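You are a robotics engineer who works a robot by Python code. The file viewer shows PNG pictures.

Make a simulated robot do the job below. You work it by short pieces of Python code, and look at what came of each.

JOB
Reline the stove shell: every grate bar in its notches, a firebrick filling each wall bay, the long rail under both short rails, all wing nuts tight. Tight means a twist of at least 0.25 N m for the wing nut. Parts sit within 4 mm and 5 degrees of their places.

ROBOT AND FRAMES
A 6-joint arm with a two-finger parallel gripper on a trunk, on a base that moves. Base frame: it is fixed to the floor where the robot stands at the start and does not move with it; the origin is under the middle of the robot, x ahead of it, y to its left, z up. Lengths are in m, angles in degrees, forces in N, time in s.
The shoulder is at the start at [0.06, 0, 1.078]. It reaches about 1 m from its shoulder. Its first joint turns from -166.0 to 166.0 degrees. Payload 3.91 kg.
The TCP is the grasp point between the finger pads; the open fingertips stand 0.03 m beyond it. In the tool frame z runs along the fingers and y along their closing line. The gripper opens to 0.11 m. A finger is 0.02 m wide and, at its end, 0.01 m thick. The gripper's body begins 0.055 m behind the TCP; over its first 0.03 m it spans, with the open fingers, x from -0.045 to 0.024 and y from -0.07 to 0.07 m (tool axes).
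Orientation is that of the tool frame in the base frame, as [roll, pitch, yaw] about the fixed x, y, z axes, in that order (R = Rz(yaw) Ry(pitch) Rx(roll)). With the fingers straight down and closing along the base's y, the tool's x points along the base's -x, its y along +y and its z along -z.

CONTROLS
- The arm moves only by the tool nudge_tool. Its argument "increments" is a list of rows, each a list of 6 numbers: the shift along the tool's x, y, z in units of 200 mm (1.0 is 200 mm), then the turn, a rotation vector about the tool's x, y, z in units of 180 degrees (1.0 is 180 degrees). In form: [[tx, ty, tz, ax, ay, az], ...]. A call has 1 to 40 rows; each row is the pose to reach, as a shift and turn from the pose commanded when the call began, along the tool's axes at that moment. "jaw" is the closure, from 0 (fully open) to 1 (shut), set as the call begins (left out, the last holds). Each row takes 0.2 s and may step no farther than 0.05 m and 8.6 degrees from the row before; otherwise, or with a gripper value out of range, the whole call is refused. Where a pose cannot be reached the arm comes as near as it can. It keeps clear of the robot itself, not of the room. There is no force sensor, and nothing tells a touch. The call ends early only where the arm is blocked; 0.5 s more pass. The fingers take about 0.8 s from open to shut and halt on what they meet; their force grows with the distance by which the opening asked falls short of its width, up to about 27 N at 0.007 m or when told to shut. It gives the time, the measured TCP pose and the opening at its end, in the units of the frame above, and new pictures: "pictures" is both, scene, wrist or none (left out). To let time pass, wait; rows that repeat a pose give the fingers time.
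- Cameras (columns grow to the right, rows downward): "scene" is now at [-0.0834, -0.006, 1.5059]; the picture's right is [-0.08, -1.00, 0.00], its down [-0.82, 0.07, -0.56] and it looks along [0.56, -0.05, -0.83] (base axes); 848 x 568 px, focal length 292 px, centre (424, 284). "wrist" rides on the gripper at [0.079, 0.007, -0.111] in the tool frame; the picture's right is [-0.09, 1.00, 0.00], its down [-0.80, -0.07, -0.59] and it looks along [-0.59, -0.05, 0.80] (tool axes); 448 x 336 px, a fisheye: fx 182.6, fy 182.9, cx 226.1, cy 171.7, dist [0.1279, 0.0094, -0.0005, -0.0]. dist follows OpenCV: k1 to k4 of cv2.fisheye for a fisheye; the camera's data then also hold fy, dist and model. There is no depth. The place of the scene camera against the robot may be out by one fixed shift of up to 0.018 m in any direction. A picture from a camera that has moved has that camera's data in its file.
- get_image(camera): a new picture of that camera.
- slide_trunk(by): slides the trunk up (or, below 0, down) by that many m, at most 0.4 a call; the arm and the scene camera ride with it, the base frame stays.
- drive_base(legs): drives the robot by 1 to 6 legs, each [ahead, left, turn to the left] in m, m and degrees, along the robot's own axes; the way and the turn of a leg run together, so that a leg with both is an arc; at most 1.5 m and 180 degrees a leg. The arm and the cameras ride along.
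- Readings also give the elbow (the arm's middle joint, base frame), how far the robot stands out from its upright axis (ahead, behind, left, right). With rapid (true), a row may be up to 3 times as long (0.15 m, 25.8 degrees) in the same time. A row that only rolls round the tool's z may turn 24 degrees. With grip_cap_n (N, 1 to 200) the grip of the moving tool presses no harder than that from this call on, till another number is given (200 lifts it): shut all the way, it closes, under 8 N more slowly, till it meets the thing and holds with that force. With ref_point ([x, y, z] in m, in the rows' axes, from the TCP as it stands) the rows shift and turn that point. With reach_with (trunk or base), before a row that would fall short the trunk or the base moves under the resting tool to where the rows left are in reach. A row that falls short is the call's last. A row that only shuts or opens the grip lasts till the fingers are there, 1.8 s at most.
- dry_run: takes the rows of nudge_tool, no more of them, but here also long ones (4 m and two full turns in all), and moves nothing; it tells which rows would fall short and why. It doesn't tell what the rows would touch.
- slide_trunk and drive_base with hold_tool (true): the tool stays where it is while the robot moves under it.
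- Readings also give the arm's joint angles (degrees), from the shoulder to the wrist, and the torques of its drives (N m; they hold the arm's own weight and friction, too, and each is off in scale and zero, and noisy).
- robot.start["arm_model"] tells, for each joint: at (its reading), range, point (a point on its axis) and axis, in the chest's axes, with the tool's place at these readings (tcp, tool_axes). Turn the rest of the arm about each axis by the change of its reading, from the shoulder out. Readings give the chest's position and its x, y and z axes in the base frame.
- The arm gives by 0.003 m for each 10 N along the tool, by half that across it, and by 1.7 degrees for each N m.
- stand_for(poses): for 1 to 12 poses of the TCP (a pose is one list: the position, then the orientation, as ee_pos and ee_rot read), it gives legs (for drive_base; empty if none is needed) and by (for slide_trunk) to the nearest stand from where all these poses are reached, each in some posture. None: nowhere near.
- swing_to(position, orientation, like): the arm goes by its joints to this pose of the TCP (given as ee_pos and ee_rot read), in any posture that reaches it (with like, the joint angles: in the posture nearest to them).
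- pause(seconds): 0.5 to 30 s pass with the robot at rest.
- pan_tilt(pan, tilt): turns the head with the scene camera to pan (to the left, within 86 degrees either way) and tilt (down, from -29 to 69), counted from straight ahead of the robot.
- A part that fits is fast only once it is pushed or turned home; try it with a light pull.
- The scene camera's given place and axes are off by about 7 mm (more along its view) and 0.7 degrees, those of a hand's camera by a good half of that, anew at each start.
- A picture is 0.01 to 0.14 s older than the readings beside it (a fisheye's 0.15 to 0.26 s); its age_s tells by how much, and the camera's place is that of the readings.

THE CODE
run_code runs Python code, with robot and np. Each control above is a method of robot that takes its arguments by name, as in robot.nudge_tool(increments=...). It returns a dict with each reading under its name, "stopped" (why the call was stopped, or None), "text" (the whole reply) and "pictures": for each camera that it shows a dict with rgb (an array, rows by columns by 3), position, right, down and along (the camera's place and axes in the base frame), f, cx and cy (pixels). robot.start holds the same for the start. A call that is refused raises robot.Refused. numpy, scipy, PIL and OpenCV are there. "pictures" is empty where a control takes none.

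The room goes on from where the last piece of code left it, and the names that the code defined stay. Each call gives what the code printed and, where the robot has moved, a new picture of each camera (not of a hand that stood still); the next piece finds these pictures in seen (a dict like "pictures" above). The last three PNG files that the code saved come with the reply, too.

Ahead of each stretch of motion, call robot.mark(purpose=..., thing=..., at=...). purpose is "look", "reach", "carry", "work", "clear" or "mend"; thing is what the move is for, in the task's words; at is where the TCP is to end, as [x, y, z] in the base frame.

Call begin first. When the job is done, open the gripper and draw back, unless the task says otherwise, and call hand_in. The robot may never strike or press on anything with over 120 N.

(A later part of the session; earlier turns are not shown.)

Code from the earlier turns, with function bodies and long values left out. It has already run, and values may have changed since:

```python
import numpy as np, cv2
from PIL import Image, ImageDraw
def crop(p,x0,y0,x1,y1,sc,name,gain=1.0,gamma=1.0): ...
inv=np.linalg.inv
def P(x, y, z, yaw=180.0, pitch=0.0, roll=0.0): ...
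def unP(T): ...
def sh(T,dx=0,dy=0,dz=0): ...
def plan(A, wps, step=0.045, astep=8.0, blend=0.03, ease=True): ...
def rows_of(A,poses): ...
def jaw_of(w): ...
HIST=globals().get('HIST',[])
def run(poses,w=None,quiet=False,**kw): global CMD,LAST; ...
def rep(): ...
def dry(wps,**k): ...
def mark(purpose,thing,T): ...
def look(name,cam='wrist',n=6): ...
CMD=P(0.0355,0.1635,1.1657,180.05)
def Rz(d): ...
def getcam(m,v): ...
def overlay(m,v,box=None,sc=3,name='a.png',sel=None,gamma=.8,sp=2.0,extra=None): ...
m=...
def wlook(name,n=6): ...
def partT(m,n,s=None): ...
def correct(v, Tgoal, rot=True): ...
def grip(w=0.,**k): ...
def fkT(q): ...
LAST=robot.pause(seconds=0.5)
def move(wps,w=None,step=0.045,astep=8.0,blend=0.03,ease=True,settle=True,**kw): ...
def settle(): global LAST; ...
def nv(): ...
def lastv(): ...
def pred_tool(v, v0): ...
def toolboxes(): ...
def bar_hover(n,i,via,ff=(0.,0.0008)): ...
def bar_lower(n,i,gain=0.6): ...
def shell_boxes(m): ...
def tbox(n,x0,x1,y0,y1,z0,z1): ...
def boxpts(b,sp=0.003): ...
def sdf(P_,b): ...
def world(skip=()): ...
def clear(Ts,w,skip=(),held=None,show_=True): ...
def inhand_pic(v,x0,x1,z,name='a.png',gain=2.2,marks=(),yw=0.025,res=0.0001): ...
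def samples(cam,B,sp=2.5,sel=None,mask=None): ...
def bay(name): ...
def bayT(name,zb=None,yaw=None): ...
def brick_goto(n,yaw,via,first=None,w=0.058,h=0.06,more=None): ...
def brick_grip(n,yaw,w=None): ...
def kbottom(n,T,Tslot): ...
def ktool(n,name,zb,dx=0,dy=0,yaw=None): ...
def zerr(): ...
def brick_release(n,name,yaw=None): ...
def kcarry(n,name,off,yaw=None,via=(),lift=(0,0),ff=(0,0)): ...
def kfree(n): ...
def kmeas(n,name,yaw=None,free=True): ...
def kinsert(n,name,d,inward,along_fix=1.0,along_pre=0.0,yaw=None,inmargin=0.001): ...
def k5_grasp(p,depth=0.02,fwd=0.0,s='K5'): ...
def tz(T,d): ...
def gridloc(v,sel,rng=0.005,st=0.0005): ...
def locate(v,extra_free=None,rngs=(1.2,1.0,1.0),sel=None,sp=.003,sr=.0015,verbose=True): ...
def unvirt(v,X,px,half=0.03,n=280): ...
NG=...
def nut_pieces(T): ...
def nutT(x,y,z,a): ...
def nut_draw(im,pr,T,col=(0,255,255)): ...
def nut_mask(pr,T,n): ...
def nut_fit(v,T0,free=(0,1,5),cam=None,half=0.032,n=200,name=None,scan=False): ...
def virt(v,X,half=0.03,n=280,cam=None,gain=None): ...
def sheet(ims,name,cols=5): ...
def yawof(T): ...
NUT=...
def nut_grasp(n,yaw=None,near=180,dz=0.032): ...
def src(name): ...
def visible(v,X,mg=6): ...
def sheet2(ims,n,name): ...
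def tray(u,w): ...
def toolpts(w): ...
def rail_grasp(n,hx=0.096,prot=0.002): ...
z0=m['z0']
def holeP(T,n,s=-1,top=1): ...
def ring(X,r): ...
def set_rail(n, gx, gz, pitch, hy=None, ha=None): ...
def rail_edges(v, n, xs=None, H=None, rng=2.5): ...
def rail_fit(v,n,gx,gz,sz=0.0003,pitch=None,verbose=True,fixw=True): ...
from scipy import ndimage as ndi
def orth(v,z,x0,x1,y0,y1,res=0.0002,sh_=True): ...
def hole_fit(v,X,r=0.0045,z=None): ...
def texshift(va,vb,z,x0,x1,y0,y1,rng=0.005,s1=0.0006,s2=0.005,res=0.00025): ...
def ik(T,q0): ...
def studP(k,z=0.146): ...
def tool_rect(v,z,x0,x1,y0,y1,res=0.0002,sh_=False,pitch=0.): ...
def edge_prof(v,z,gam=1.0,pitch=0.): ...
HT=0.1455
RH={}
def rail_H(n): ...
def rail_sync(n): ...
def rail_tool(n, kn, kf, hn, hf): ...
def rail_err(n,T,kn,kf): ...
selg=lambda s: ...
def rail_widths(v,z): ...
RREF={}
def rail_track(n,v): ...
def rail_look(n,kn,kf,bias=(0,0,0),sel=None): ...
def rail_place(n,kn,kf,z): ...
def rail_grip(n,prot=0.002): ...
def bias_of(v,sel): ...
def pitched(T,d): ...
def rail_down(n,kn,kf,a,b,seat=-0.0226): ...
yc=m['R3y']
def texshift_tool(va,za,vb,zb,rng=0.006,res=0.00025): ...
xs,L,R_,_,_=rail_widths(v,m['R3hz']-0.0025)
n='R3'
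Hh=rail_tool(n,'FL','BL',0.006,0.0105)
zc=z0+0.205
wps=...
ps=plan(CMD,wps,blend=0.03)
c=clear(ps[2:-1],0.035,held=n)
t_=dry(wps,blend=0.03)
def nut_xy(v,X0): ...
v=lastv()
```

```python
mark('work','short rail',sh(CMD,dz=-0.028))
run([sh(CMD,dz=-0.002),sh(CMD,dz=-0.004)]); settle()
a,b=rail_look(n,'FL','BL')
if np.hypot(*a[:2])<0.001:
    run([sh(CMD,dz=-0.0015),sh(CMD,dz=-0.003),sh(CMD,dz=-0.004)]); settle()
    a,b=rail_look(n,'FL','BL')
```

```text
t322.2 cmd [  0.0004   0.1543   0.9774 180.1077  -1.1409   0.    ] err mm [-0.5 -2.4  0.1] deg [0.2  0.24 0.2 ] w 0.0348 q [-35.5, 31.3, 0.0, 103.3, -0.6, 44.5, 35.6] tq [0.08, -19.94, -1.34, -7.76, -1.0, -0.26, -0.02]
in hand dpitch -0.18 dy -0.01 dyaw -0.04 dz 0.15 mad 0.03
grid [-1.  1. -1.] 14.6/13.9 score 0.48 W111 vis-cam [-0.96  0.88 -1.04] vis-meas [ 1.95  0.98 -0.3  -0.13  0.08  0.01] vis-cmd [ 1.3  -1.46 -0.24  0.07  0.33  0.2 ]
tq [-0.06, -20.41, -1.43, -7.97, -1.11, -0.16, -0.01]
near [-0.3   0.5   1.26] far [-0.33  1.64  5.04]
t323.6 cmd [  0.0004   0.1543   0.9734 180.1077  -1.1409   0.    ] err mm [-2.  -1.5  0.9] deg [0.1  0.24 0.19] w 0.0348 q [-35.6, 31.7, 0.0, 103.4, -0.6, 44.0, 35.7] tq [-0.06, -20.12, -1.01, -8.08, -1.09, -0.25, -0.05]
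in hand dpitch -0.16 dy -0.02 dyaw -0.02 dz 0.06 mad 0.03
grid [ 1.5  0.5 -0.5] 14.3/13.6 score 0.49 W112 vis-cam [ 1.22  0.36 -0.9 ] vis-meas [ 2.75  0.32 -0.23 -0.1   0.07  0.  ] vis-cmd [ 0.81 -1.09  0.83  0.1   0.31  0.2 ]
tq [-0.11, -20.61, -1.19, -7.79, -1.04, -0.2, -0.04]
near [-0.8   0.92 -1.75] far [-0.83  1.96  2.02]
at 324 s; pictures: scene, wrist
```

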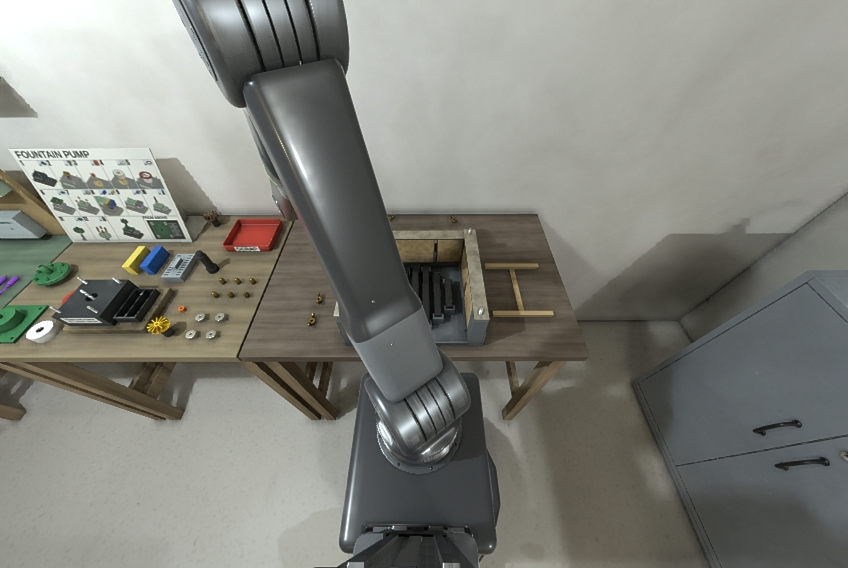

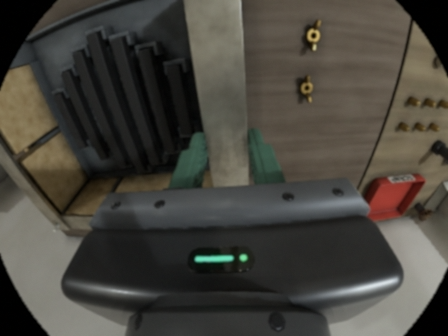

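```python
def yawed(T,d):
    G=T.copy(); G[:3,:3]=Rz(d)@T[:3,:3]; return G
run([yawed(sh(CMD,0.0004,-0.0007,-0.0007),-0.15)]); settle()
a,b=rail_look(n,'FL','BL')
if np.hypot(*b[:2])<0.0012:
    run([sh(CMD,dz=-0.0015),sh(CMD,dz=-0.003),sh(CMD,dz=-0.0048)]); settle()
    a,b=rail_look(n,'FL','BL')
```

```text
t324.6 cmd [  0.0008   0.1536   0.9727 179.9577  -1.1409   0.    ] err mm [-0.4 -1.1  2.6] deg [0.2  0.24 0.35] w 0.0348 q [-35.5, 31.8, 0.0, 103.3, -0.5, 44.0, 35.6] tq [0.27, -20.13, -1.02, -8.25, -1.03, -0.1, -0.06]
in hand dpitch -0.12 dy 0.00 dyaw -0.04 dz 0.06 mad 0.03
grid [ 2.  1. -1.] 13.8/13.3 score 0.48 W113 vis-cam [ 1.99  1.29 -0.68] vis-meas [ 2.13  0.77 -1.29 -0.13  0.11 -0.08] vis-cmd [ 1.73 -0.4   1.26  0.07  0.35  0.26]
tq [-0.62, -20.64, -1.0, -7.64, -1.07, -0.14, 0.02]
near [ 0.51  1.07 -1.83] far [0.48 1.81 1.56]
at 325 s; pictures: scene, wrist
```

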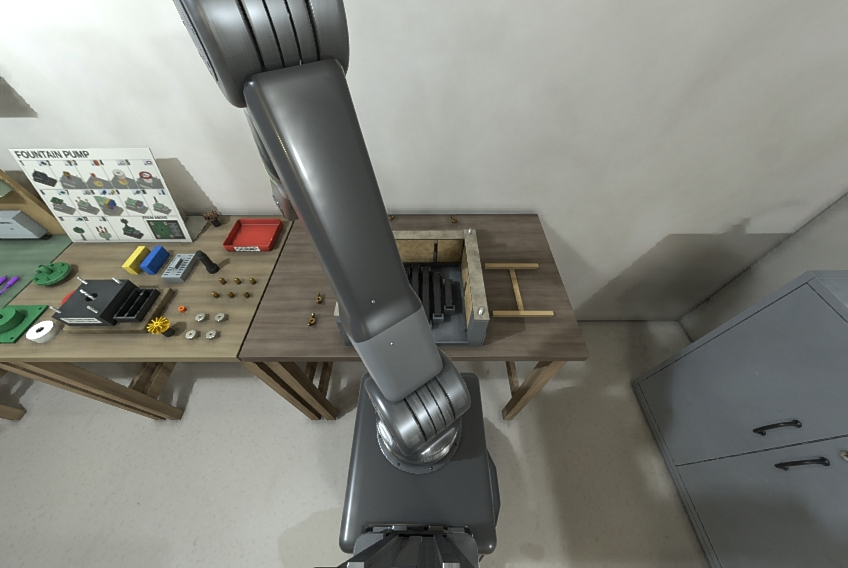

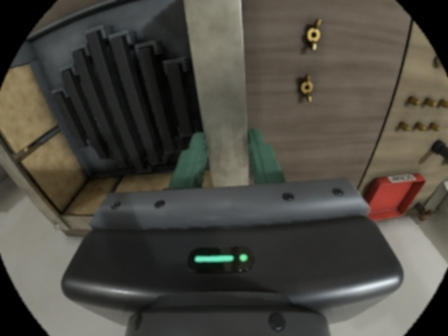

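```python
run([sh(CMD,-0.0003,-0.001,-0.0002)]); settle()
a,b=rail_look(n,'FL','BL')
if np.hypot(*b[:2])<0.0013:
    run([sh(CMD,dz=-0.0015),sh(CMD,dz=-0.003),sh(CMD,dz=-0.0048)]); settle()
    a,b=rail_look(n,'FL','BL')
```

```text
t325.5 cmd [  0.0005   0.1526   0.9725 179.9577  -1.1409   0.    ] err mm [-0.9 -1.   2.4] deg [0.2  0.24 0.35] w 0.0348 q [-35.3, 31.6, 0.0, 103.4, -0.5, 44.1, 35.5] tq [0.14, -21.2, -1.21, -7.74, -1.03, -0.16, -0.05]
in hand dpitch -0.21 dy -0.00 dyaw -0.04 dz 0.19 mad 0.03
grid [ 2.   1.5 -0. ] 13.9/13.6 score 0.47 W114 vis-cam [ 1.35  1.49 -0.4 ] vis-meas [ 2.7   0.16 -0.14 -0.1   0.11 -0.06] vis-cmd [ 1.79 -0.84  2.11  0.1   0.35  0.29]
tq [0.03, -20.1, -1.3, -7.8, -1.01, -0.17, 0.05]
near [ 0.27 -0.41 -1.26] far [0.24 0.41 2.55]
t327.1 cmd [  0.0005   0.1526   0.9677 179.9577  -1.1409   0.    ] err mm [-0.5 -1.1  0.8] deg [0.1  0.24 0.34] w 0.0348 q [-35.3, 32.4, 0.0, 103.6, -0.6, 43.1, 35.5] tq [0.55, -20.81, -1.12, -8.38, -0.96, -0.12, -0.04]
in hand dpitch -0.14 dy -0.01 dyaw -0.01 dz 0.04 mad 0.03
grid [ 0.5 -0.  -0.5] 14.2/13.6 score 0.48 W115 vis-cam [ 0.52 -0.1  -0.79] vis-meas [ 2.43  0.28  0.38 -0.04  0.12 -0.02] vis-cmd [ 2.01 -0.84  1.33  0.16  0.36  0.33]
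tq [-0.31, -20.79, -1.53, -7.58, -1.05, -0.16, 0.0]
near [ 0.48 -0.41 -6.79] far [ 0.45  0.46 -3.38]
at 328 s; pictures: scene, wrist
```

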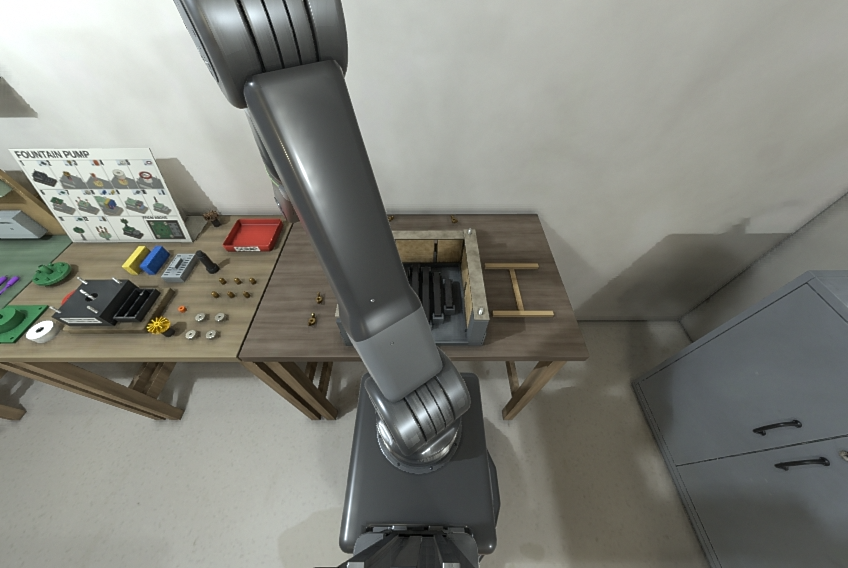

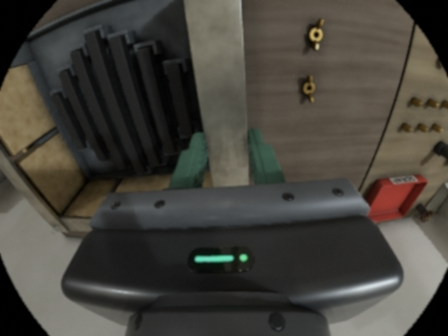

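```python
a,b=rail_down(n,'FL','BL',a,b,seat=-0.0205)
```

```text
t328.8 cmd [  0.0005   0.1526   0.9534 179.9577  -0.4263   0.    ] err mm [ 0.2 -1.9  2. ] deg [-0.    0.23  0.24] w 0.0348 q [-35.2, 34.2, 0.0, 103.8, -0.1, 41.6, 35.1] tq [-0.18, -20.46, -1.09, -7.67, -0.89, -0.13, -0.07]
lag 1.0324399258377914 1.80793599749407
t329.4 cmd [  0.0005   0.1526   0.9503 179.9577  -0.4263   0.    ] err mm [ 0.  -1.7  3.4] deg [-0.1   0.33  0.24] w 0.0348 q [-35.2, 34.5, 0.0, 103.7, -0.1, 41.7, 35.1] tq [0.67, -18.6, -1.05, -7.61, -1.12, -0.55, -0.02]
lag 3.10242402687666
in hand dpitch -0.21 dy 0.01 dyaw 0.02 dz 0.22 mad 0.04
grid [ 2. -0. -0.] 14.6/13.8 score 0.52 W116 vis-cam [ 2.13  0.01 -0.39] vis-meas [ 1.19  1.07 -0.01  0.03  0.21  0.  ] vis-cmd [ 1.33 -0.7   3.26 -0.07  0.54  0.24]
tq [0.42, -19.05, -1.19, -6.84, -1.0, -0.52, -0.02]
near [ -0.62  -0.09 -20.15] far [ -0.62   0.26 -20.67]
at 330 s; pictures: scene, wrist
```

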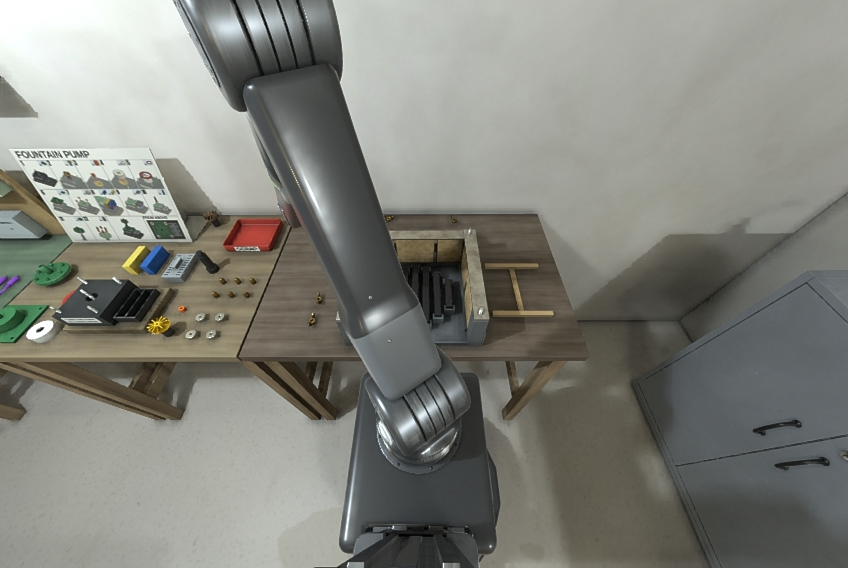

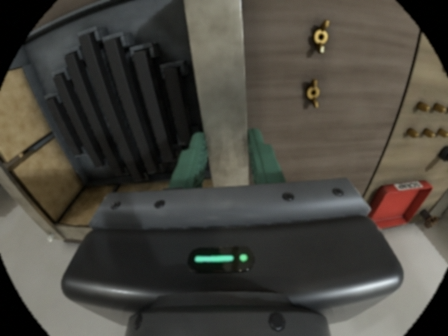

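```python
for n_ in ['nut_fit','nut_grasp','nutT','yawof','nut_render','nut_pts','grip','settle','mark','jaw_of','snap']: src(n_)
print(NG); print({k:(T[:3,3].round(4),round(yawof(T),1)) for k,T in NUT.items()}); print(LAST["joints allow a turn about the tool's z of"], LAST['joint angles'])
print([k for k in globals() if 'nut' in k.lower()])
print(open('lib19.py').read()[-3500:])
```

```text
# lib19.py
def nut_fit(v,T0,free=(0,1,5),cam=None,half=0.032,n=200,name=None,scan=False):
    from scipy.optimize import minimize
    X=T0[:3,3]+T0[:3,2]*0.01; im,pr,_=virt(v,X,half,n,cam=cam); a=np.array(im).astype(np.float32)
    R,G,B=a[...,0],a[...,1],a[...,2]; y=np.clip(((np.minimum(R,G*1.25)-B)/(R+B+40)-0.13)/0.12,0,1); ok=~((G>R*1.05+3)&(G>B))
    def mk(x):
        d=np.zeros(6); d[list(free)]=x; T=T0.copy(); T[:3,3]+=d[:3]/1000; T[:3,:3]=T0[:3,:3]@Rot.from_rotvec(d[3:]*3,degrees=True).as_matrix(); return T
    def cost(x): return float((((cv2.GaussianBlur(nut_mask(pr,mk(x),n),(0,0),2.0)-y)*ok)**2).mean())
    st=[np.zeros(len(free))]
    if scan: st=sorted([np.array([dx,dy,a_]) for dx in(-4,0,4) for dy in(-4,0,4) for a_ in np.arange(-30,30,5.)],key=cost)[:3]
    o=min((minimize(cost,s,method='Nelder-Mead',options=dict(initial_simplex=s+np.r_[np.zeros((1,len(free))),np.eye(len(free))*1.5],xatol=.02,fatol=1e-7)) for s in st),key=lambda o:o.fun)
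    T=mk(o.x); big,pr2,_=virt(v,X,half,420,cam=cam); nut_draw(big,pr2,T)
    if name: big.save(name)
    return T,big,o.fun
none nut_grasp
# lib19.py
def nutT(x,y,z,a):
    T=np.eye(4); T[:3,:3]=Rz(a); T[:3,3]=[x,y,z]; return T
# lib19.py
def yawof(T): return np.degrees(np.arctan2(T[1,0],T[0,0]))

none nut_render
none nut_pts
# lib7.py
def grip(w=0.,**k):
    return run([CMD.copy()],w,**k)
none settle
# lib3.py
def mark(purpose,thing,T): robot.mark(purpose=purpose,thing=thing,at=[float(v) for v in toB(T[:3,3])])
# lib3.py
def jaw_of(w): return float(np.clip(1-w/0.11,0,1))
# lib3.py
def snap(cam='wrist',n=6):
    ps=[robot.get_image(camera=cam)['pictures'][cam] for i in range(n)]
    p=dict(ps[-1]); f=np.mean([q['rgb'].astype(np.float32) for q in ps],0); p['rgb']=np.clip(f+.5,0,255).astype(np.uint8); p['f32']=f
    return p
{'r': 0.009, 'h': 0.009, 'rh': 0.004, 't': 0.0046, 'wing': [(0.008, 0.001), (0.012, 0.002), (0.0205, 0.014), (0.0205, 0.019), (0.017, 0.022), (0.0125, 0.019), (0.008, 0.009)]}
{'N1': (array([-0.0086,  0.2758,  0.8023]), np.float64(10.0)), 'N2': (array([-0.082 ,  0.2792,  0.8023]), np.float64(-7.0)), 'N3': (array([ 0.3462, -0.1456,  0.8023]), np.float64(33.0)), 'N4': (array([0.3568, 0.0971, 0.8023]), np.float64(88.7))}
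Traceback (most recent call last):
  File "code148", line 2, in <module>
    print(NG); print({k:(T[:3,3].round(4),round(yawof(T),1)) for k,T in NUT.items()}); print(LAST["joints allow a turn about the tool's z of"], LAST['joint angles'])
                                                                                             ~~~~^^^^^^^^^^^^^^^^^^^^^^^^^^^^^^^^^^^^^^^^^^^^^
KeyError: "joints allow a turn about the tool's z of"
at 330 s; pictures: none, as the robot has not moved
```

```python
print(LAST['text'][:1500]); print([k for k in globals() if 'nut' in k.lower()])
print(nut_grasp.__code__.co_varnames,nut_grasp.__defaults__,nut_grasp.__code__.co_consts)
ims=[]
for k in('N1','N2'):
    T,im,c_=nut_fit('W116',NUT[k]); print(k,T[:3,3].round(4),yawof(T),c_); ims.append(im)
    print(unP(nut_grasp(k,180)))
for k,v_ in(('N3','W92'),('N4','W92')):
    T,im,c_=nut_fit(v_,NUT[k]); print(k,T[:3,3].round(4),yawof(T),c_); ims.append(im)
sheet2(ims,4,'a.png')
a_,pr,_=virt('W73',studP('FL',0.135),0.016,640); a_.save('b.png')
```

```text
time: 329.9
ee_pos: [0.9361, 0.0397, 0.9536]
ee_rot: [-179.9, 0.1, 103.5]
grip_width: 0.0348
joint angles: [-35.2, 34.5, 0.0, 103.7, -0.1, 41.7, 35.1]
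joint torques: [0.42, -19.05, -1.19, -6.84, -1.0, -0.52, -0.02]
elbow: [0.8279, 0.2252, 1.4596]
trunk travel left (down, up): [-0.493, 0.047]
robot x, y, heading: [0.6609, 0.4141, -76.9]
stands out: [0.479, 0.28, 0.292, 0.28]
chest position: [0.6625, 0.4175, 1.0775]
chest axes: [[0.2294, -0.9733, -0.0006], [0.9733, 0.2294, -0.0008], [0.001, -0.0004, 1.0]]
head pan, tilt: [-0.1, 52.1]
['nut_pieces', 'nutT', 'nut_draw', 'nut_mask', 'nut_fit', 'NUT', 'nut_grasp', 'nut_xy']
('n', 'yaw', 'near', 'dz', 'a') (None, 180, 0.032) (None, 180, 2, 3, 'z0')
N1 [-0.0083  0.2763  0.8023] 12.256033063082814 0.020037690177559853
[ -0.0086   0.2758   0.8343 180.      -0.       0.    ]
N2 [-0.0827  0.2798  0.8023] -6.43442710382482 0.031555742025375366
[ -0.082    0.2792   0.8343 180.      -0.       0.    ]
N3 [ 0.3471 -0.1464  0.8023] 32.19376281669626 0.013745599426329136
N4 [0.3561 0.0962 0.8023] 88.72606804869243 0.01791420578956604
at 330 s; pictures: a.png, b.png
```

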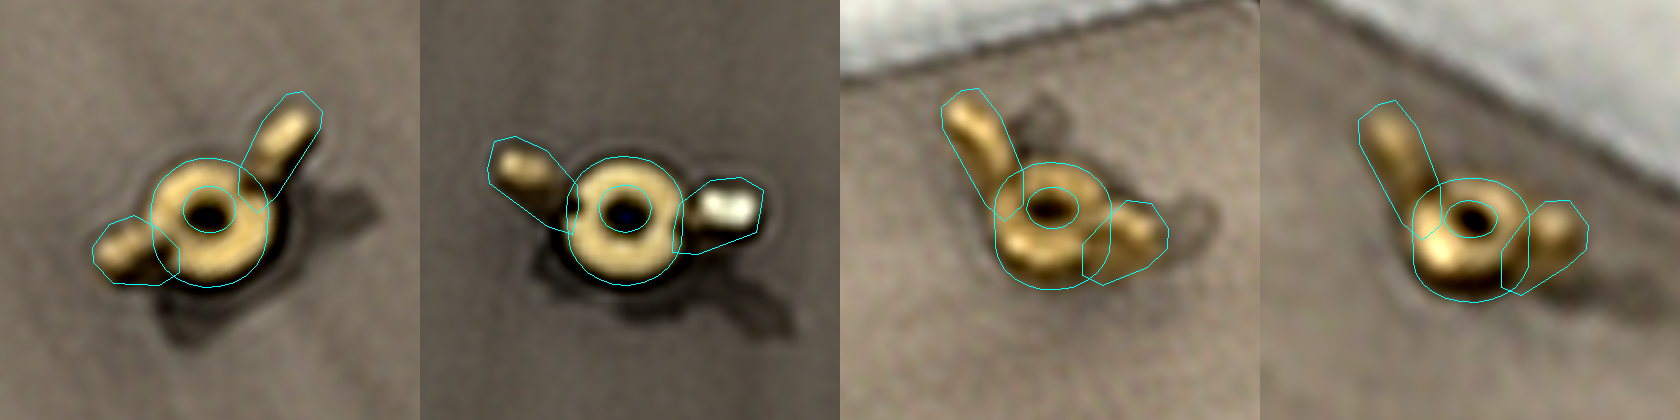

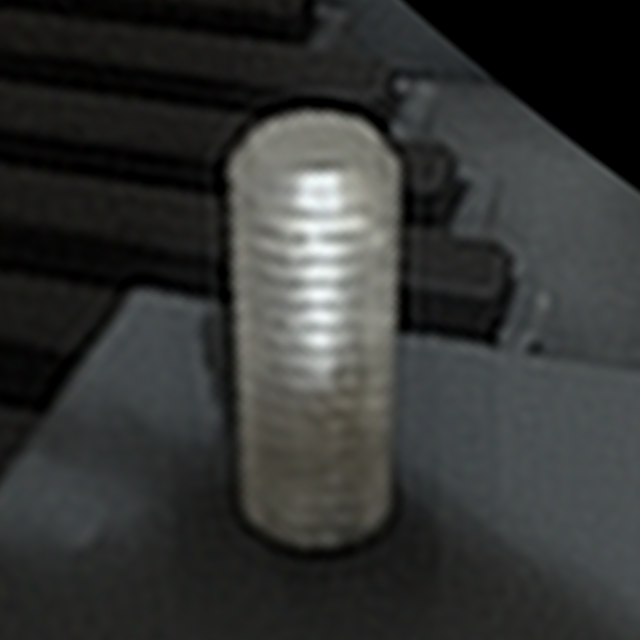

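```python
NUT['N1']=nutT(-0.0088,0.2758,z0,12.); NUT['N2']=nutT(-0.0828,0.2790,z0,-6.5); NUT['N3']=nutT(0.3468,-0.1461,z0,32.5); NUT['N4']=nutT(0.3563,0.0965,z0,88.7)
mark('clear','short rail',sh(CMD,dz=0.05))
run([sh(CMD,dz=0.0015)]*3,w=0.046); assert LAST['grip_width']>0.043
rail_place('R3','FL','BL',0.1235)
G=P(*NUT['N2'][:2,3],z0+0.0315,180-6.5+22)
wps=[(sh(CMD,dz=0.018),0.025),sh(CMD,dz=0.035,dy=0.015),sh(G,dz=0.13,dy=-0.02),(sh(G,dz=0.035),0.035)]
ps=plan(CMD,wps,blend=0.03); c=clear(ps[2:],0.046); t_=dry(wps,blend=0.03); print(t_)
assert min(x[0] for x in c.values())>0.003 and 'every row' in t_
mark('reach','wing nut',G)
run(ps[:3],quiet=True); run(ps[3:],w=0.032); settle()
v=nv(); wlook(v); locate(v); T,im,c_=nut_fit(v,NUT['N2'],name='a.png'); print(T[:3,3].round(4),yawof(T),c_)
```

```text
t331.0 cmd [  0.0005   0.1526   0.9518 179.9577  -0.4263   0.    ] err mm [ 0.4 -1.3  1.4] deg [-0.2  -0.07  0.14] w 0.0456 q [-35.4, 34.4, 0.0, 104.0, -0.6, 41.1, 35.6] tq [-0.29, -18.4, -1.13, -6.48, -0.86, -0.08, 0.06]
{'fing': (16.5, 'R3'), 'body': (41.5, 'R3')}
every row is in reach
t333.5 cmd [ -0.0828   0.279    0.8688 195.5     -0.       0.    ] err mm [-0.1 -0.7 -1.6] deg [-0.1  -0.03 -0.2 ] w 0.0318 q [-56.1, 46.4, 0.0, 103.7, -0.1, 29.9, 40.8] tq [0.26, -21.94, -1.51, -4.24, -0.54, -0.2, -0.05]
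grid [ 1.5 -1.  -2. ] 12.8/12.5 score 0.68 W117 vis-cam [ 1.36  0.72 -1.1 ] vis-meas [ 0.68  0.08  0.71  0.17  0.08 -0.05] vis-cmd [ 0.55 -0.78 -0.41  0.07  0.06 -0.25]
[-0.0823  0.278   0.8023] -7.687860968376373 0.016072643920779228
at 334 s; pictures: scene, wrist, a.png
```

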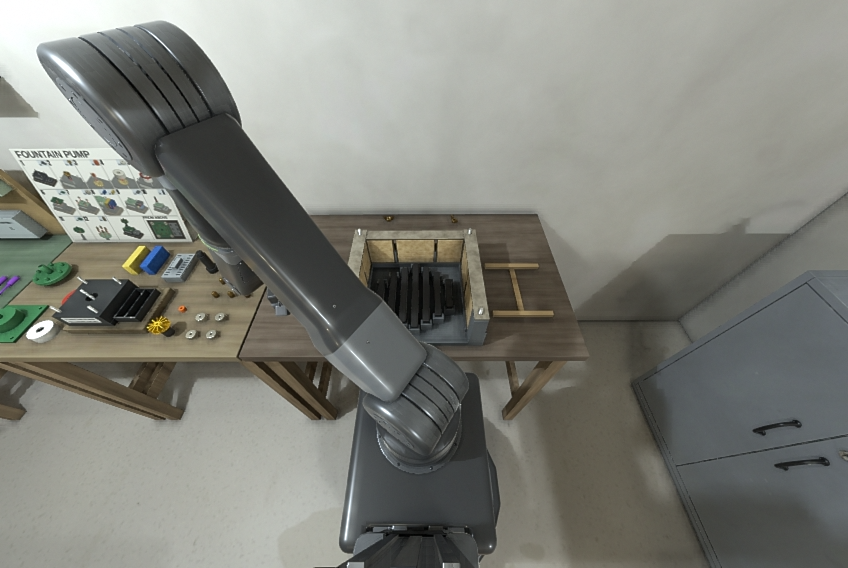

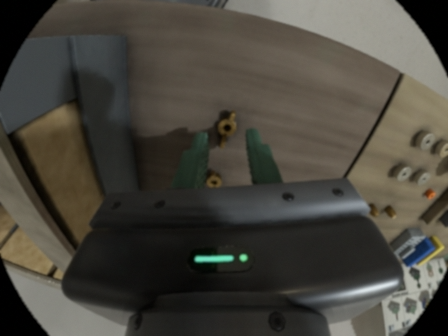

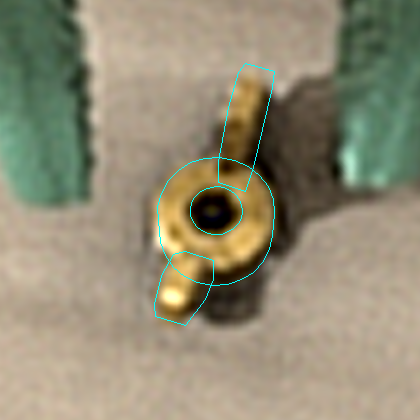

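```python
code='''
def hole_tool(v,z,x0=0.,y0=0.,name=None,R=0.006):
    # centre of the nut's dark hole on the plane tool z (top of hub)
    res=0.0001; a,xs,ys=tool_rect(v,z,x0-0.016,x0+0.016,y0-0.016,y0+0.016,res); g=a[...,0]*.6+a[...,1]*.4
    X,Y=np.meshgrid(xs,ys,indexing='ij'); r=np.arange(-70,71)*res; rr=np.hypot(*np.meshgrid(r,r)); k=np.where(rr<0.003,-1./(rr<0.003).sum(),0)+np.where((rr>0.0045)&(rr<0.0068),1./((rr>0.0045)&(rr<0.0068)).sum(),0)
    s=cv2.filter2D(g.astype(np.float32),-1,k.astype(np.float32)); s[np.hypot(X-x0,Y-y0)>R]=-1e9; i,j=np.unravel_index(s.argmax(),s.shape)
    if name:
        b=tool_rect(v,z,x0-0.025,x0+0.025,y0-0.025,y0+0.025,res,True)[0]; im=Image.fromarray(np.clip(b*240/np.percentile(b,99.5),0,255).astype(np.uint8)); d=ImageDraw.Draw(im); cx=(ys[j]-y0+0.025)/res; cy=(x0+0.025-xs[i])/res
        for q in(40,90): d.ellipse([cx-q,cy-q,cx+q,cy+q],outline=(0,255,255))
        d.line([250,240,250,260],fill=(255,0,0)); d.line([240,250,260,250],fill=(255,0,0)); im.save(name)
    return np.array([xs[i],ys[j]])
def nut_grip(k,T):
    NUT[k]=T; v0=lastv(); G=CMD.copy(); G[:3,3]=[T[0,3],T[1,3],z0+0.032]; C=correct(v0,G,rot=False)
    move([(C,0.022)]); grip(0); settle()
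    v=nv(); wlook(v); Tt=locate(v); Tp=pred_tool(v,v0); print('tool z over table',(Tt[2,3]-z0).round(4),(Tp[2,3]-z0).round(4))
    return v,(Tt[2,3]+Tp[2,3])/2-z0
'''
open('lib27.py','w').write(code); exec(code)
v,hz=nut_grip('N2',T)
h=hole_tool(v,hz-0.009,name='a.png'); print(h,hz)
```

```text
t335.0 cmd [ -0.0829   0.2788   0.8347 195.5     -0.       0.    ] err mm [-1.7 -2.7  0.2] deg [-0.1  -0.03 -0.2 ] w 0.0318 q [-56.0, 51.0, 0.0, 103.6, -0.1, 25.3, 40.8] tq [-0.13, -23.11, -0.93, -3.66, -0.56, -0.22, -0.05]
t335.8 cmd [ -0.0829   0.2788   0.8347 195.5     -0.       0.    ] err mm [-2.3 -2.9  0.6] deg [-0.1  -0.03 -0.2 ] w 0.0158 q [-56.1, 50.9, 0.0, 103.7, -0.1, 25.4, 40.8] tq [-0.26, -22.18, -1.43, -4.54, -0.56, -0.22, -0.05]
grid [ 1.  -2.  -0.5] 11.0/10.6 score 0.72 W118 vis-cam [ 0.82 -1.77 -0.17] vis-meas [ 1.95  0.22  0.77 -0.    0.05 -0.05] vis-cmd [-0.3  -2.71  1.35 -0.1   0.02 -0.25]
tool z over table 0.0338 0.0331
[-0.001   0.0006] 0.033450769799846514
at 336 s; pictures: scene, wrist, a.png
```

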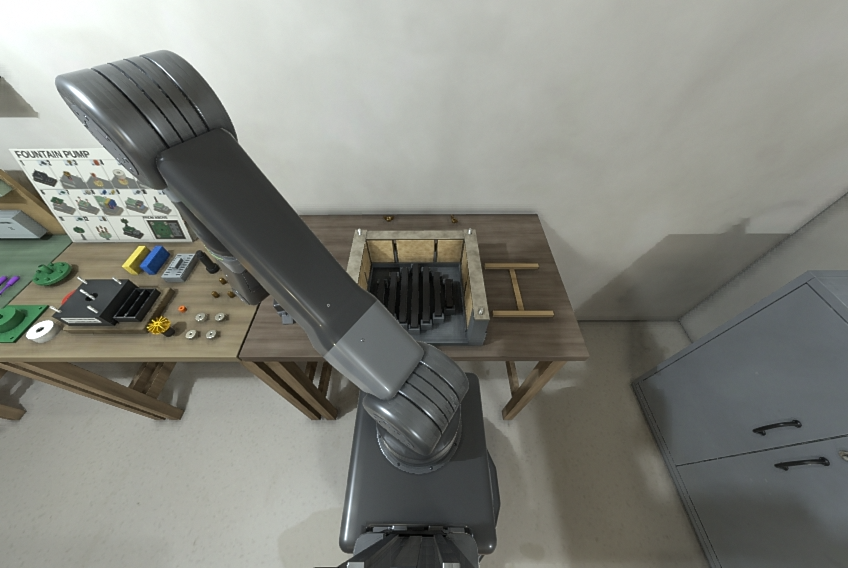

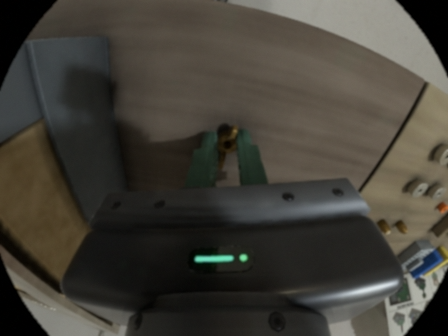

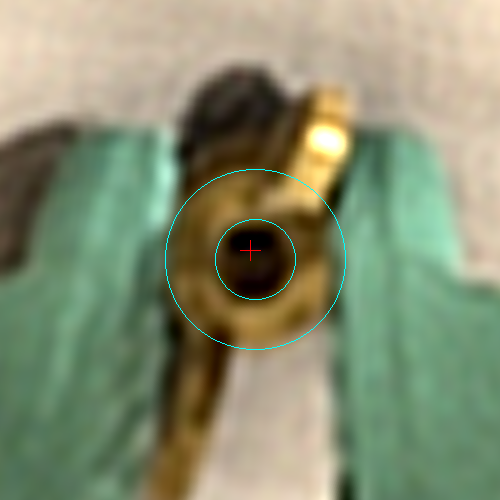

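```python
code='''
NH={}
def q7_at(T,q0=None):
    q=np.array(q0 if q0 is not None else LAST['joint angles'],float); return ik(T,q)
def yaw_for(X,q7):
    # unwrapped yaw that puts joint 7 at q7 with the tool upright at X
    a=np.degrees(np.arctan2(X[1]+0.03,X[0]+0.37)); q=np.array([-a-5,30,0,100,0,45,a+5]); q=ik(P(*X,180),q); q=ik(P(*X,180),q); return 180-(q7-q[6]),q
def cur_yaw():
    y=yaw_for(CMD[:3,3],LAST['joint angles'][6])[0]; c=yawof(CMD); return c+360*np.round((y-c)/360)
def nut_tool(k,s,h,yaw):
    T=P(0,0,0,yaw); T[:3,3]=studP(s,HT+h)+SO.get(s,0)-T[:3,:3]@NH[k]; return T
SO={}
def yaw_path(pts,y0,y1,step=0.04,astep=8.3,f0=0.,f1=1.,blend=0.03):
    # upright tool along pts (xyz or (xyz,step)) while the yaw runs from y0 to y1
    wps=[(P(*p[0],y0),p[1]) if isinstance(p,tuple) else P(*p,y0) for p in pts]; A=P(*CMD[:3,3],y0); k=1.
    while True:
        ps=plan(A,[(w[0],w[1]*k) if isinstance(w,tuple) else (w,step*k) for w in wps],blend=blend); N=len(ps)
        u=np.clip((np.arange(1,N+1)/N-f0)/(f1-f0),0,1); e=min(0.5,1.5/max(N*(f1-f0),1)); s=np.where(u<e,u*u/(2*e),np.where(u>1-e,1-e-(1-u)**2/(2*e),u-e/2))/(1-e); ys=y0+(y1-y0)*s
        if np.abs(np.diff(np.r_[y0,ys])).max()<=astep: return [P(*T[:3,3],y) for T,y in zip(ps,ys)]
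        k*=0.95
'''
open('lib28.py','w').write(code); exec(code)
k='N2'; s='FL'; NH[k]=np.array([-0.001,0.0003,0.0335])
X=studP(s,HT+0.0335); y1,q=yaw_for(X,-167); print(y1,q,cur_yaw())
Hh=nut_tool(k,s,0.032,y1); c0=CMD[:3,3].copy()
ps=yaw_path([(c0+[0,0,0.03],0.03),np.r_[c0[:2],Hh[2,3]+0.005]+[-0.005,-0.015,0],Hh[:3,3]+[0,0,0.012],(Hh[:3,3],0.02)],cur_yaw(),y1,f0=0.12,f1=0.97)
print(len(ps)); c=clear(ps[2:],0.016); t_=robot.dry_run(increments=rows_of(CMD,ps[:len(ps)*2//3]))['text']; print(t_)
```

```text
397.1042838863987 [-50.1417  20.5923   0.     120.6412  -0.0044  38.7616  50.1043] 195.5
31
{'body': (42.2, 'R3'), 'fing': (33.0, 'stud')}
every row is in reach
at 336 s; pictures: scene, wrist
```

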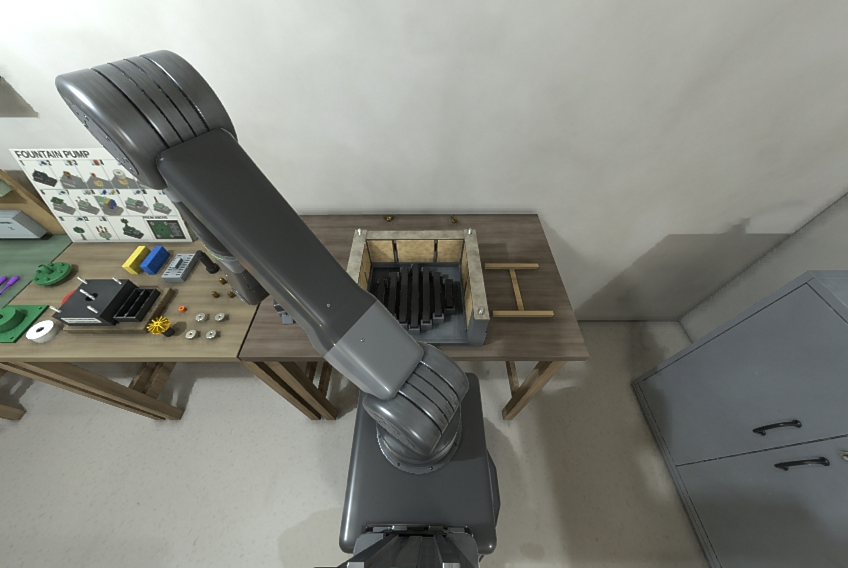

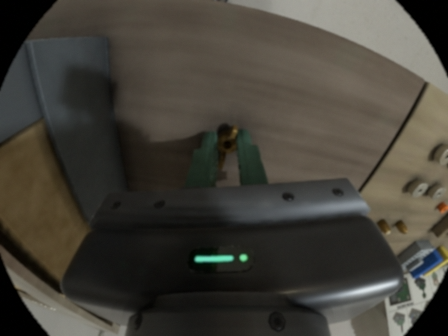

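```python
code='''
def rows_z(A,ps):
    R=np.array(rows_of(A,ps),float); out=[]; prev=0.
    for r,T in zip(R,ps):
        D=(inv(A)@T)[:3,:3]; assert D[2,2]>0.999999, 'not a pure roll'
        a=np.arctan2(D[1,0],D[0,0])/np.pi; a+=2*np.round((prev-a)/2); prev=a; out.append([*map(float,r[:3]),0.,0.,float(a)])
    return out
def runz(ps,w=None,quiet=False,**kw):
    global CMD,LAST
    if w is not None: kw['jaw']=jaw_of(w)
    while ps:
        ch=ps[:40]; r=robot.nudge_tool(increments=rows_z(CMD,ch),**kw); CMD=ch[-1].copy(); ps=ps[40:]; LAST=r
        HIST.append(dict(cmd=CMD.copy(),r={k:v for k,v in r.items() if k not in('pictures','text')}))
        if r['stopped']: print('STOPPED',r['stopped']); print(r['text']); raise RuntimeError('stopped')
    if not quiet: rep()
    return r
'''
open('lib29.py','w').write(code); exec(code)
print(np.round(rows_z(CMD,ps)[-1],3))
t_=robot.dry_run(increments=rows_z(CMD,ps))['text']; print(t_)
assert 'every row' in t_
mark('carry','wing nut',nut_tool(k,s,0,y1))
runz(ps); settle()
v=nv(); wlook(v); T=locate(v)
overlay(m,v,(100,20,380,200),4,'o.png',extra=np.r_[ring(studP(s,HT),0.0035),ring(studP(s,0.129),0.004)])
```

```text
[ 0.411 -0.541 -0.893  0.     0.    -1.12 ]
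every row is in reach
t343.4 cmd [-0.1331  0.1525  1.0133 37.1043 -0.      0.    ] err mm [-1.9 -1.   2.1] deg [-0.  -0.  -0.1] w 0.0158 q [-50.2, 15.1, 0.0, 118.7, 0.1, 46.2, -166.9] tq [-0.18, -11.89, -1.17, -7.36, -0.9, -0.19, 0.09]
grid [-0.   1.  -0.5] 14.8/14.1 score 0.51 W119 vis-cam [ 0.37  1.68 -1.31] vis-meas [ 1.59  0.69 -0.63 -0.12  0.06 -0.13] vis-cmd [-0.35 -0.27  1.45 -0.12  0.06 -0.23]
at 344 s; pictures: scene, wrist, o.png
```

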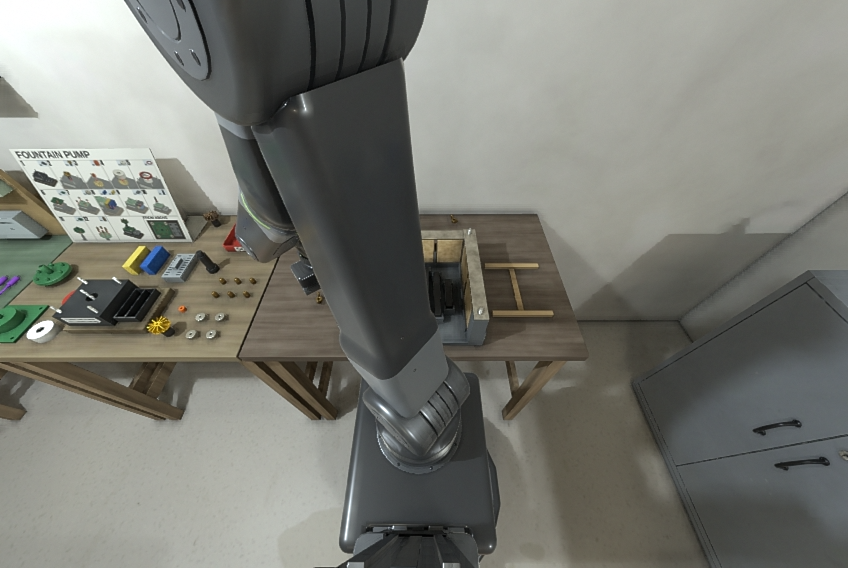

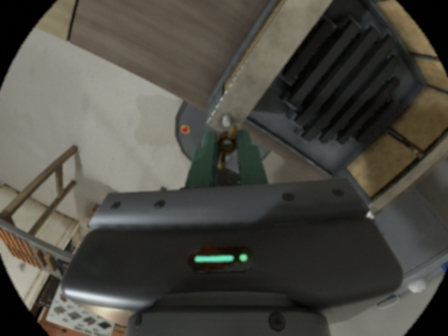

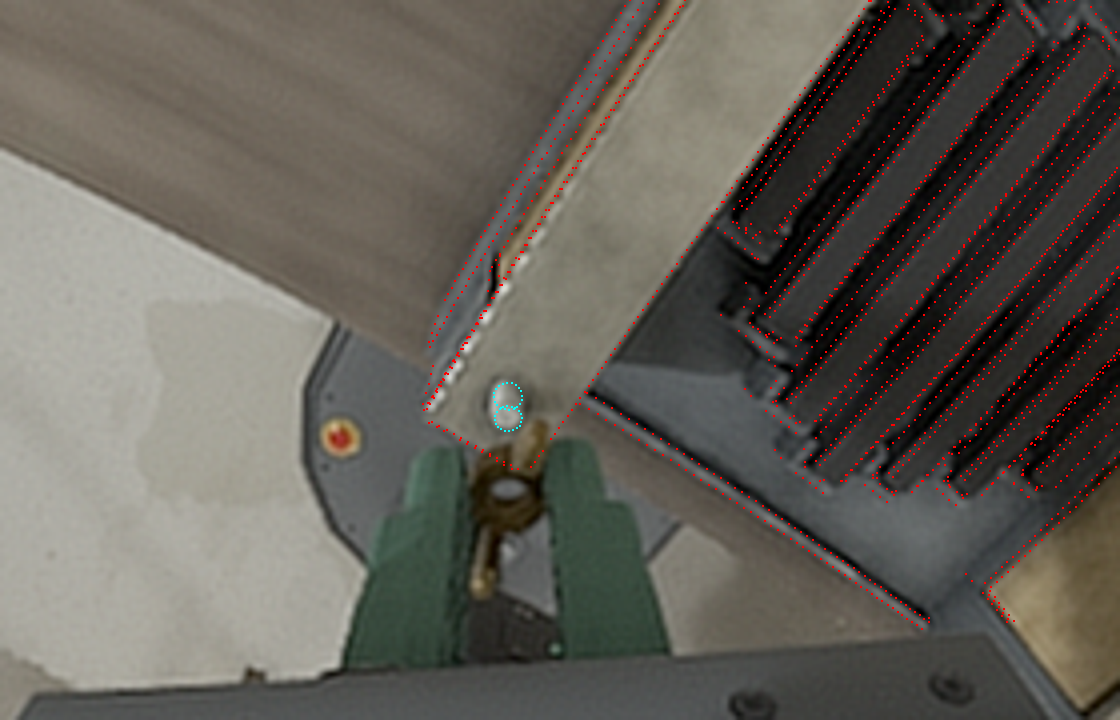

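```python
code='''
def nut_view(v,k,s,name='a.png',half=0.024,n=720):
    c=getcam(m,v); Tt=c['toolT']; N=(Tt@np.r_[NH[k],1])[:3]; S=studP(s,HT)+SO.get(s,0)
    o=np.array(c['position']); d1=(N+[0,0,.009]-o); d2=S-o; X=o+(d1+d2*np.linalg.norm(d1)/np.linalg.norm(d2))/2
    im,pr,_=virt(v,X,half,n); d=ImageDraw.Draw(im)
    for Q,col in((ring(N,0.0085),(255,0,0)),(ring(N+[0,0,.009],0.0085),(255,0,0)),(ring(N+[0,0,.009],0.004),(255,0,0)),(ring(S,0.004),(0,255,255)),(ring(S-[0,0,HT-0.129],0.004),(0,255,255))):
        for a,b in pr(Q): d.ellipse([a-1,b-1,a+1,b+1],fill=col)
    if name: im.save(name)
    print('nut-stud mm',((N-S)*1e3).round(2)); return N-S
'''
open('lib30.py','w').write(code); exec(code)
e=nut_view(v,k,s)
```

```text
nut-stud mm [-0.38 -0.34 33.45]
at 344 s; pictures: a.png
```

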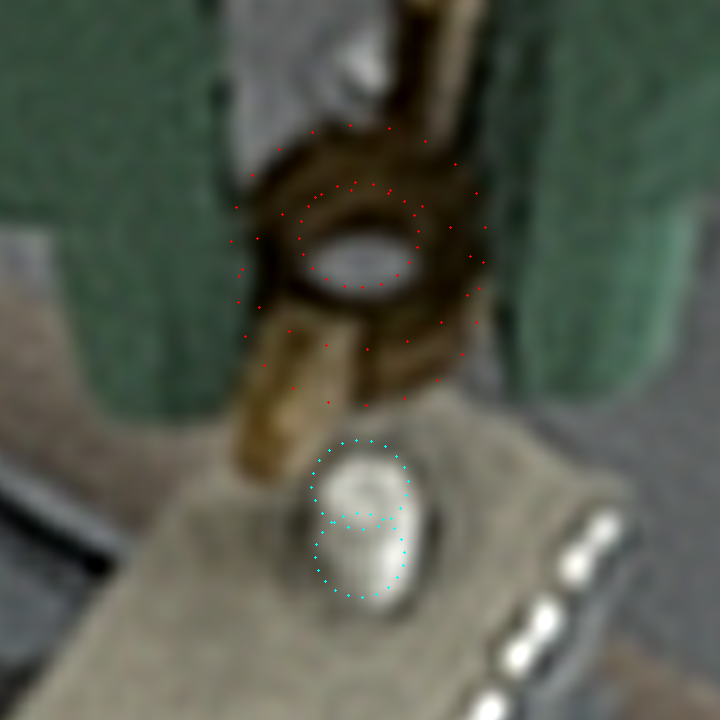

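```python
SO[s]=getcam(m,v)['toolT'][:3,:3]@np.array([0.0008,-0.0004,0]); SO[s][2]=0; e=nut_view(v,k,s,None)
runz([sh(CMD,-e[0]*.5,-e[1]*.5,-0.008),sh(CMD,-e[0],-e[1],-0.018),sh(CMD,-e[0],-e[1],-0.026),sh(CMD,-e[0],-e[1],0.0035-e[2])]); settle()
v=nv(); wlook(v); T=locate(v); e=nut_view(v,k,s)
```

```text
nut-stud mm [-0.78 -1.14 33.45]
t345.2 cmd [-0.1323  0.1536  0.9834 37.1043 -0.      0.    ] err mm [-1.4 -0.5  2.4] deg [-0.  -0.  -0.1] w 0.0158 q [-50.1, 20.0, 0.0, 120.3, 0.1, 39.7, -166.9] tq [0.4, -12.87, -1.28, -6.3, -0.71, -0.19, -0.02]
grid [ 0.5  1.  -0. ] 15.1/14.8 score 0.53 W120 vis-cam [ 0.83  1.29 -1.05] vis-meas [ 2.49  1.09 -2.42 -0.24  0.13 -0.14] vis-cmd [ 1.2   0.71  0.31 -0.24  0.13 -0.25]
nut-stud mm [1.5  0.91 2.36]
at 346 s; pictures: scene, wrist, a.png
```

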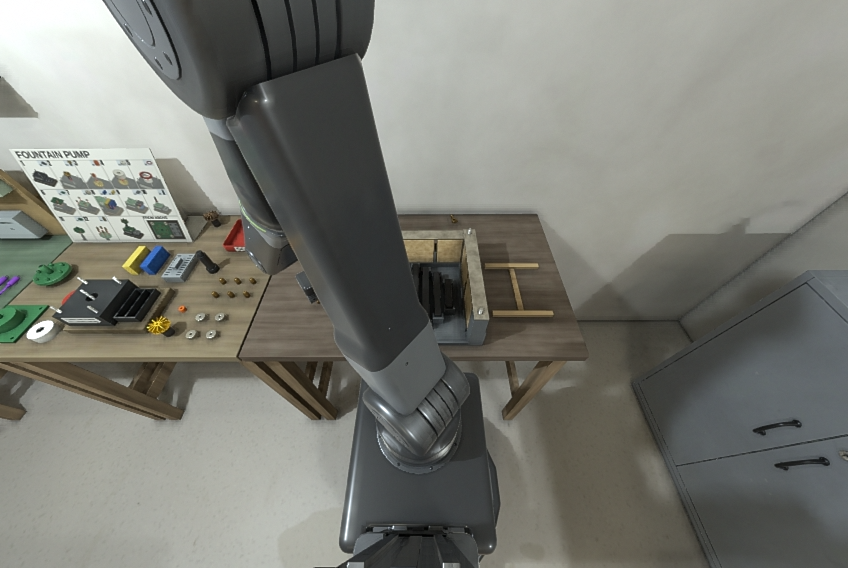

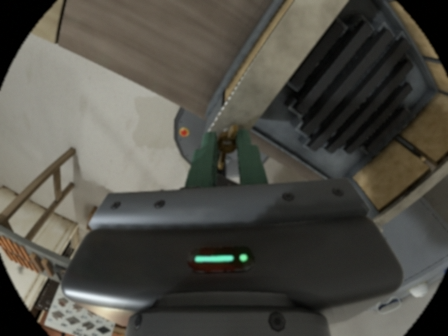

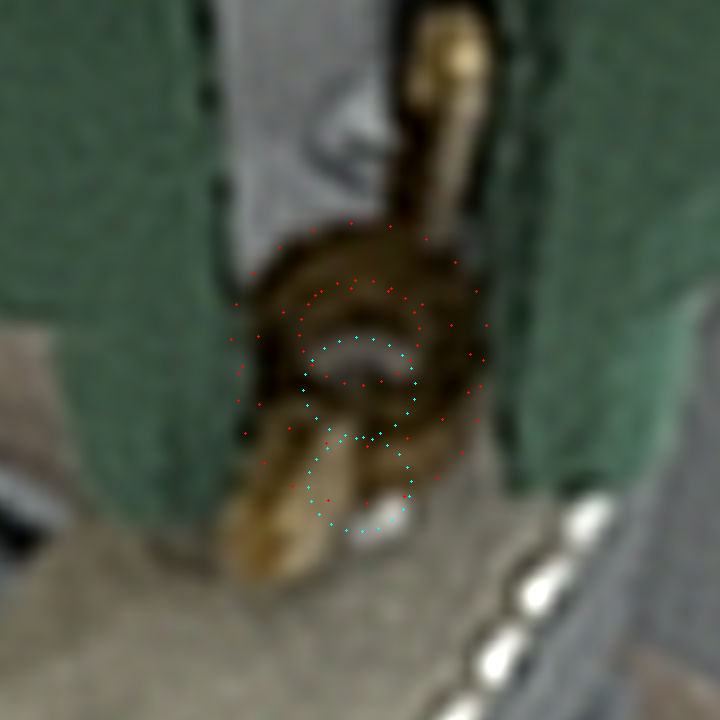

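```python
ims=[]
def side(v,X,half=0.03,n=420,pts=()):
    im,pr,ang=virt(v,np.array(X),half,n); d=ImageDraw.Draw(im); d.text((2,2),'%s %.0f'%(v,ang),fill=(255,255,0))
    for Q in pts:
        for a,b in pr(np.array(Q)): d.point((a,b),fill=(255,0,0))
    return im
def seg(a,b): return np.linspace(a,b,12)
yl=studP('FL')[1]+0.0176
ims.append(side('W117',[-0.10,yl,z0+0.12],pts=[seg([-0.13,yl,z0+h],[-0.07,yl,z0+h]) for h in(0.117,0.1229,0.129)]))
ims.append(side('W117',[-0.05,yl,z0+0.12],pts=[seg([-0.08,yl,z0+h],[-0.02,yl,z0+h]) for h in(0.117,0.1229,0.129)]))
yr=studP('FR')[1]+0.0176
for v_ in('W119','W120'): ims.append(side(v_,[-0.125,yr,z0+0.122],0.04,pts=[seg([-0.155,yr,z0+h],[-0.09,yr,z0+h]) for h in(0.117,0.1229,0.129)]))
yr2=studP('FR')[1]-0.0176
for v_ in('W107','W100'): ims.append(side(v_,[0.13,yr2,z0+0.125],0.04,pts=[seg([0.09,yr2,z0+h],[0.155,yr2,z0+h]) for h in(0.117,0.1229,0.129)]))
sheet2(ims,3,'a.png')
p=look('S21','scene',8); crop(p,440,215,500,350,7,'b.png',gamma=.8)
```

```text
at 346 s; pictures: a.png, b.png
```

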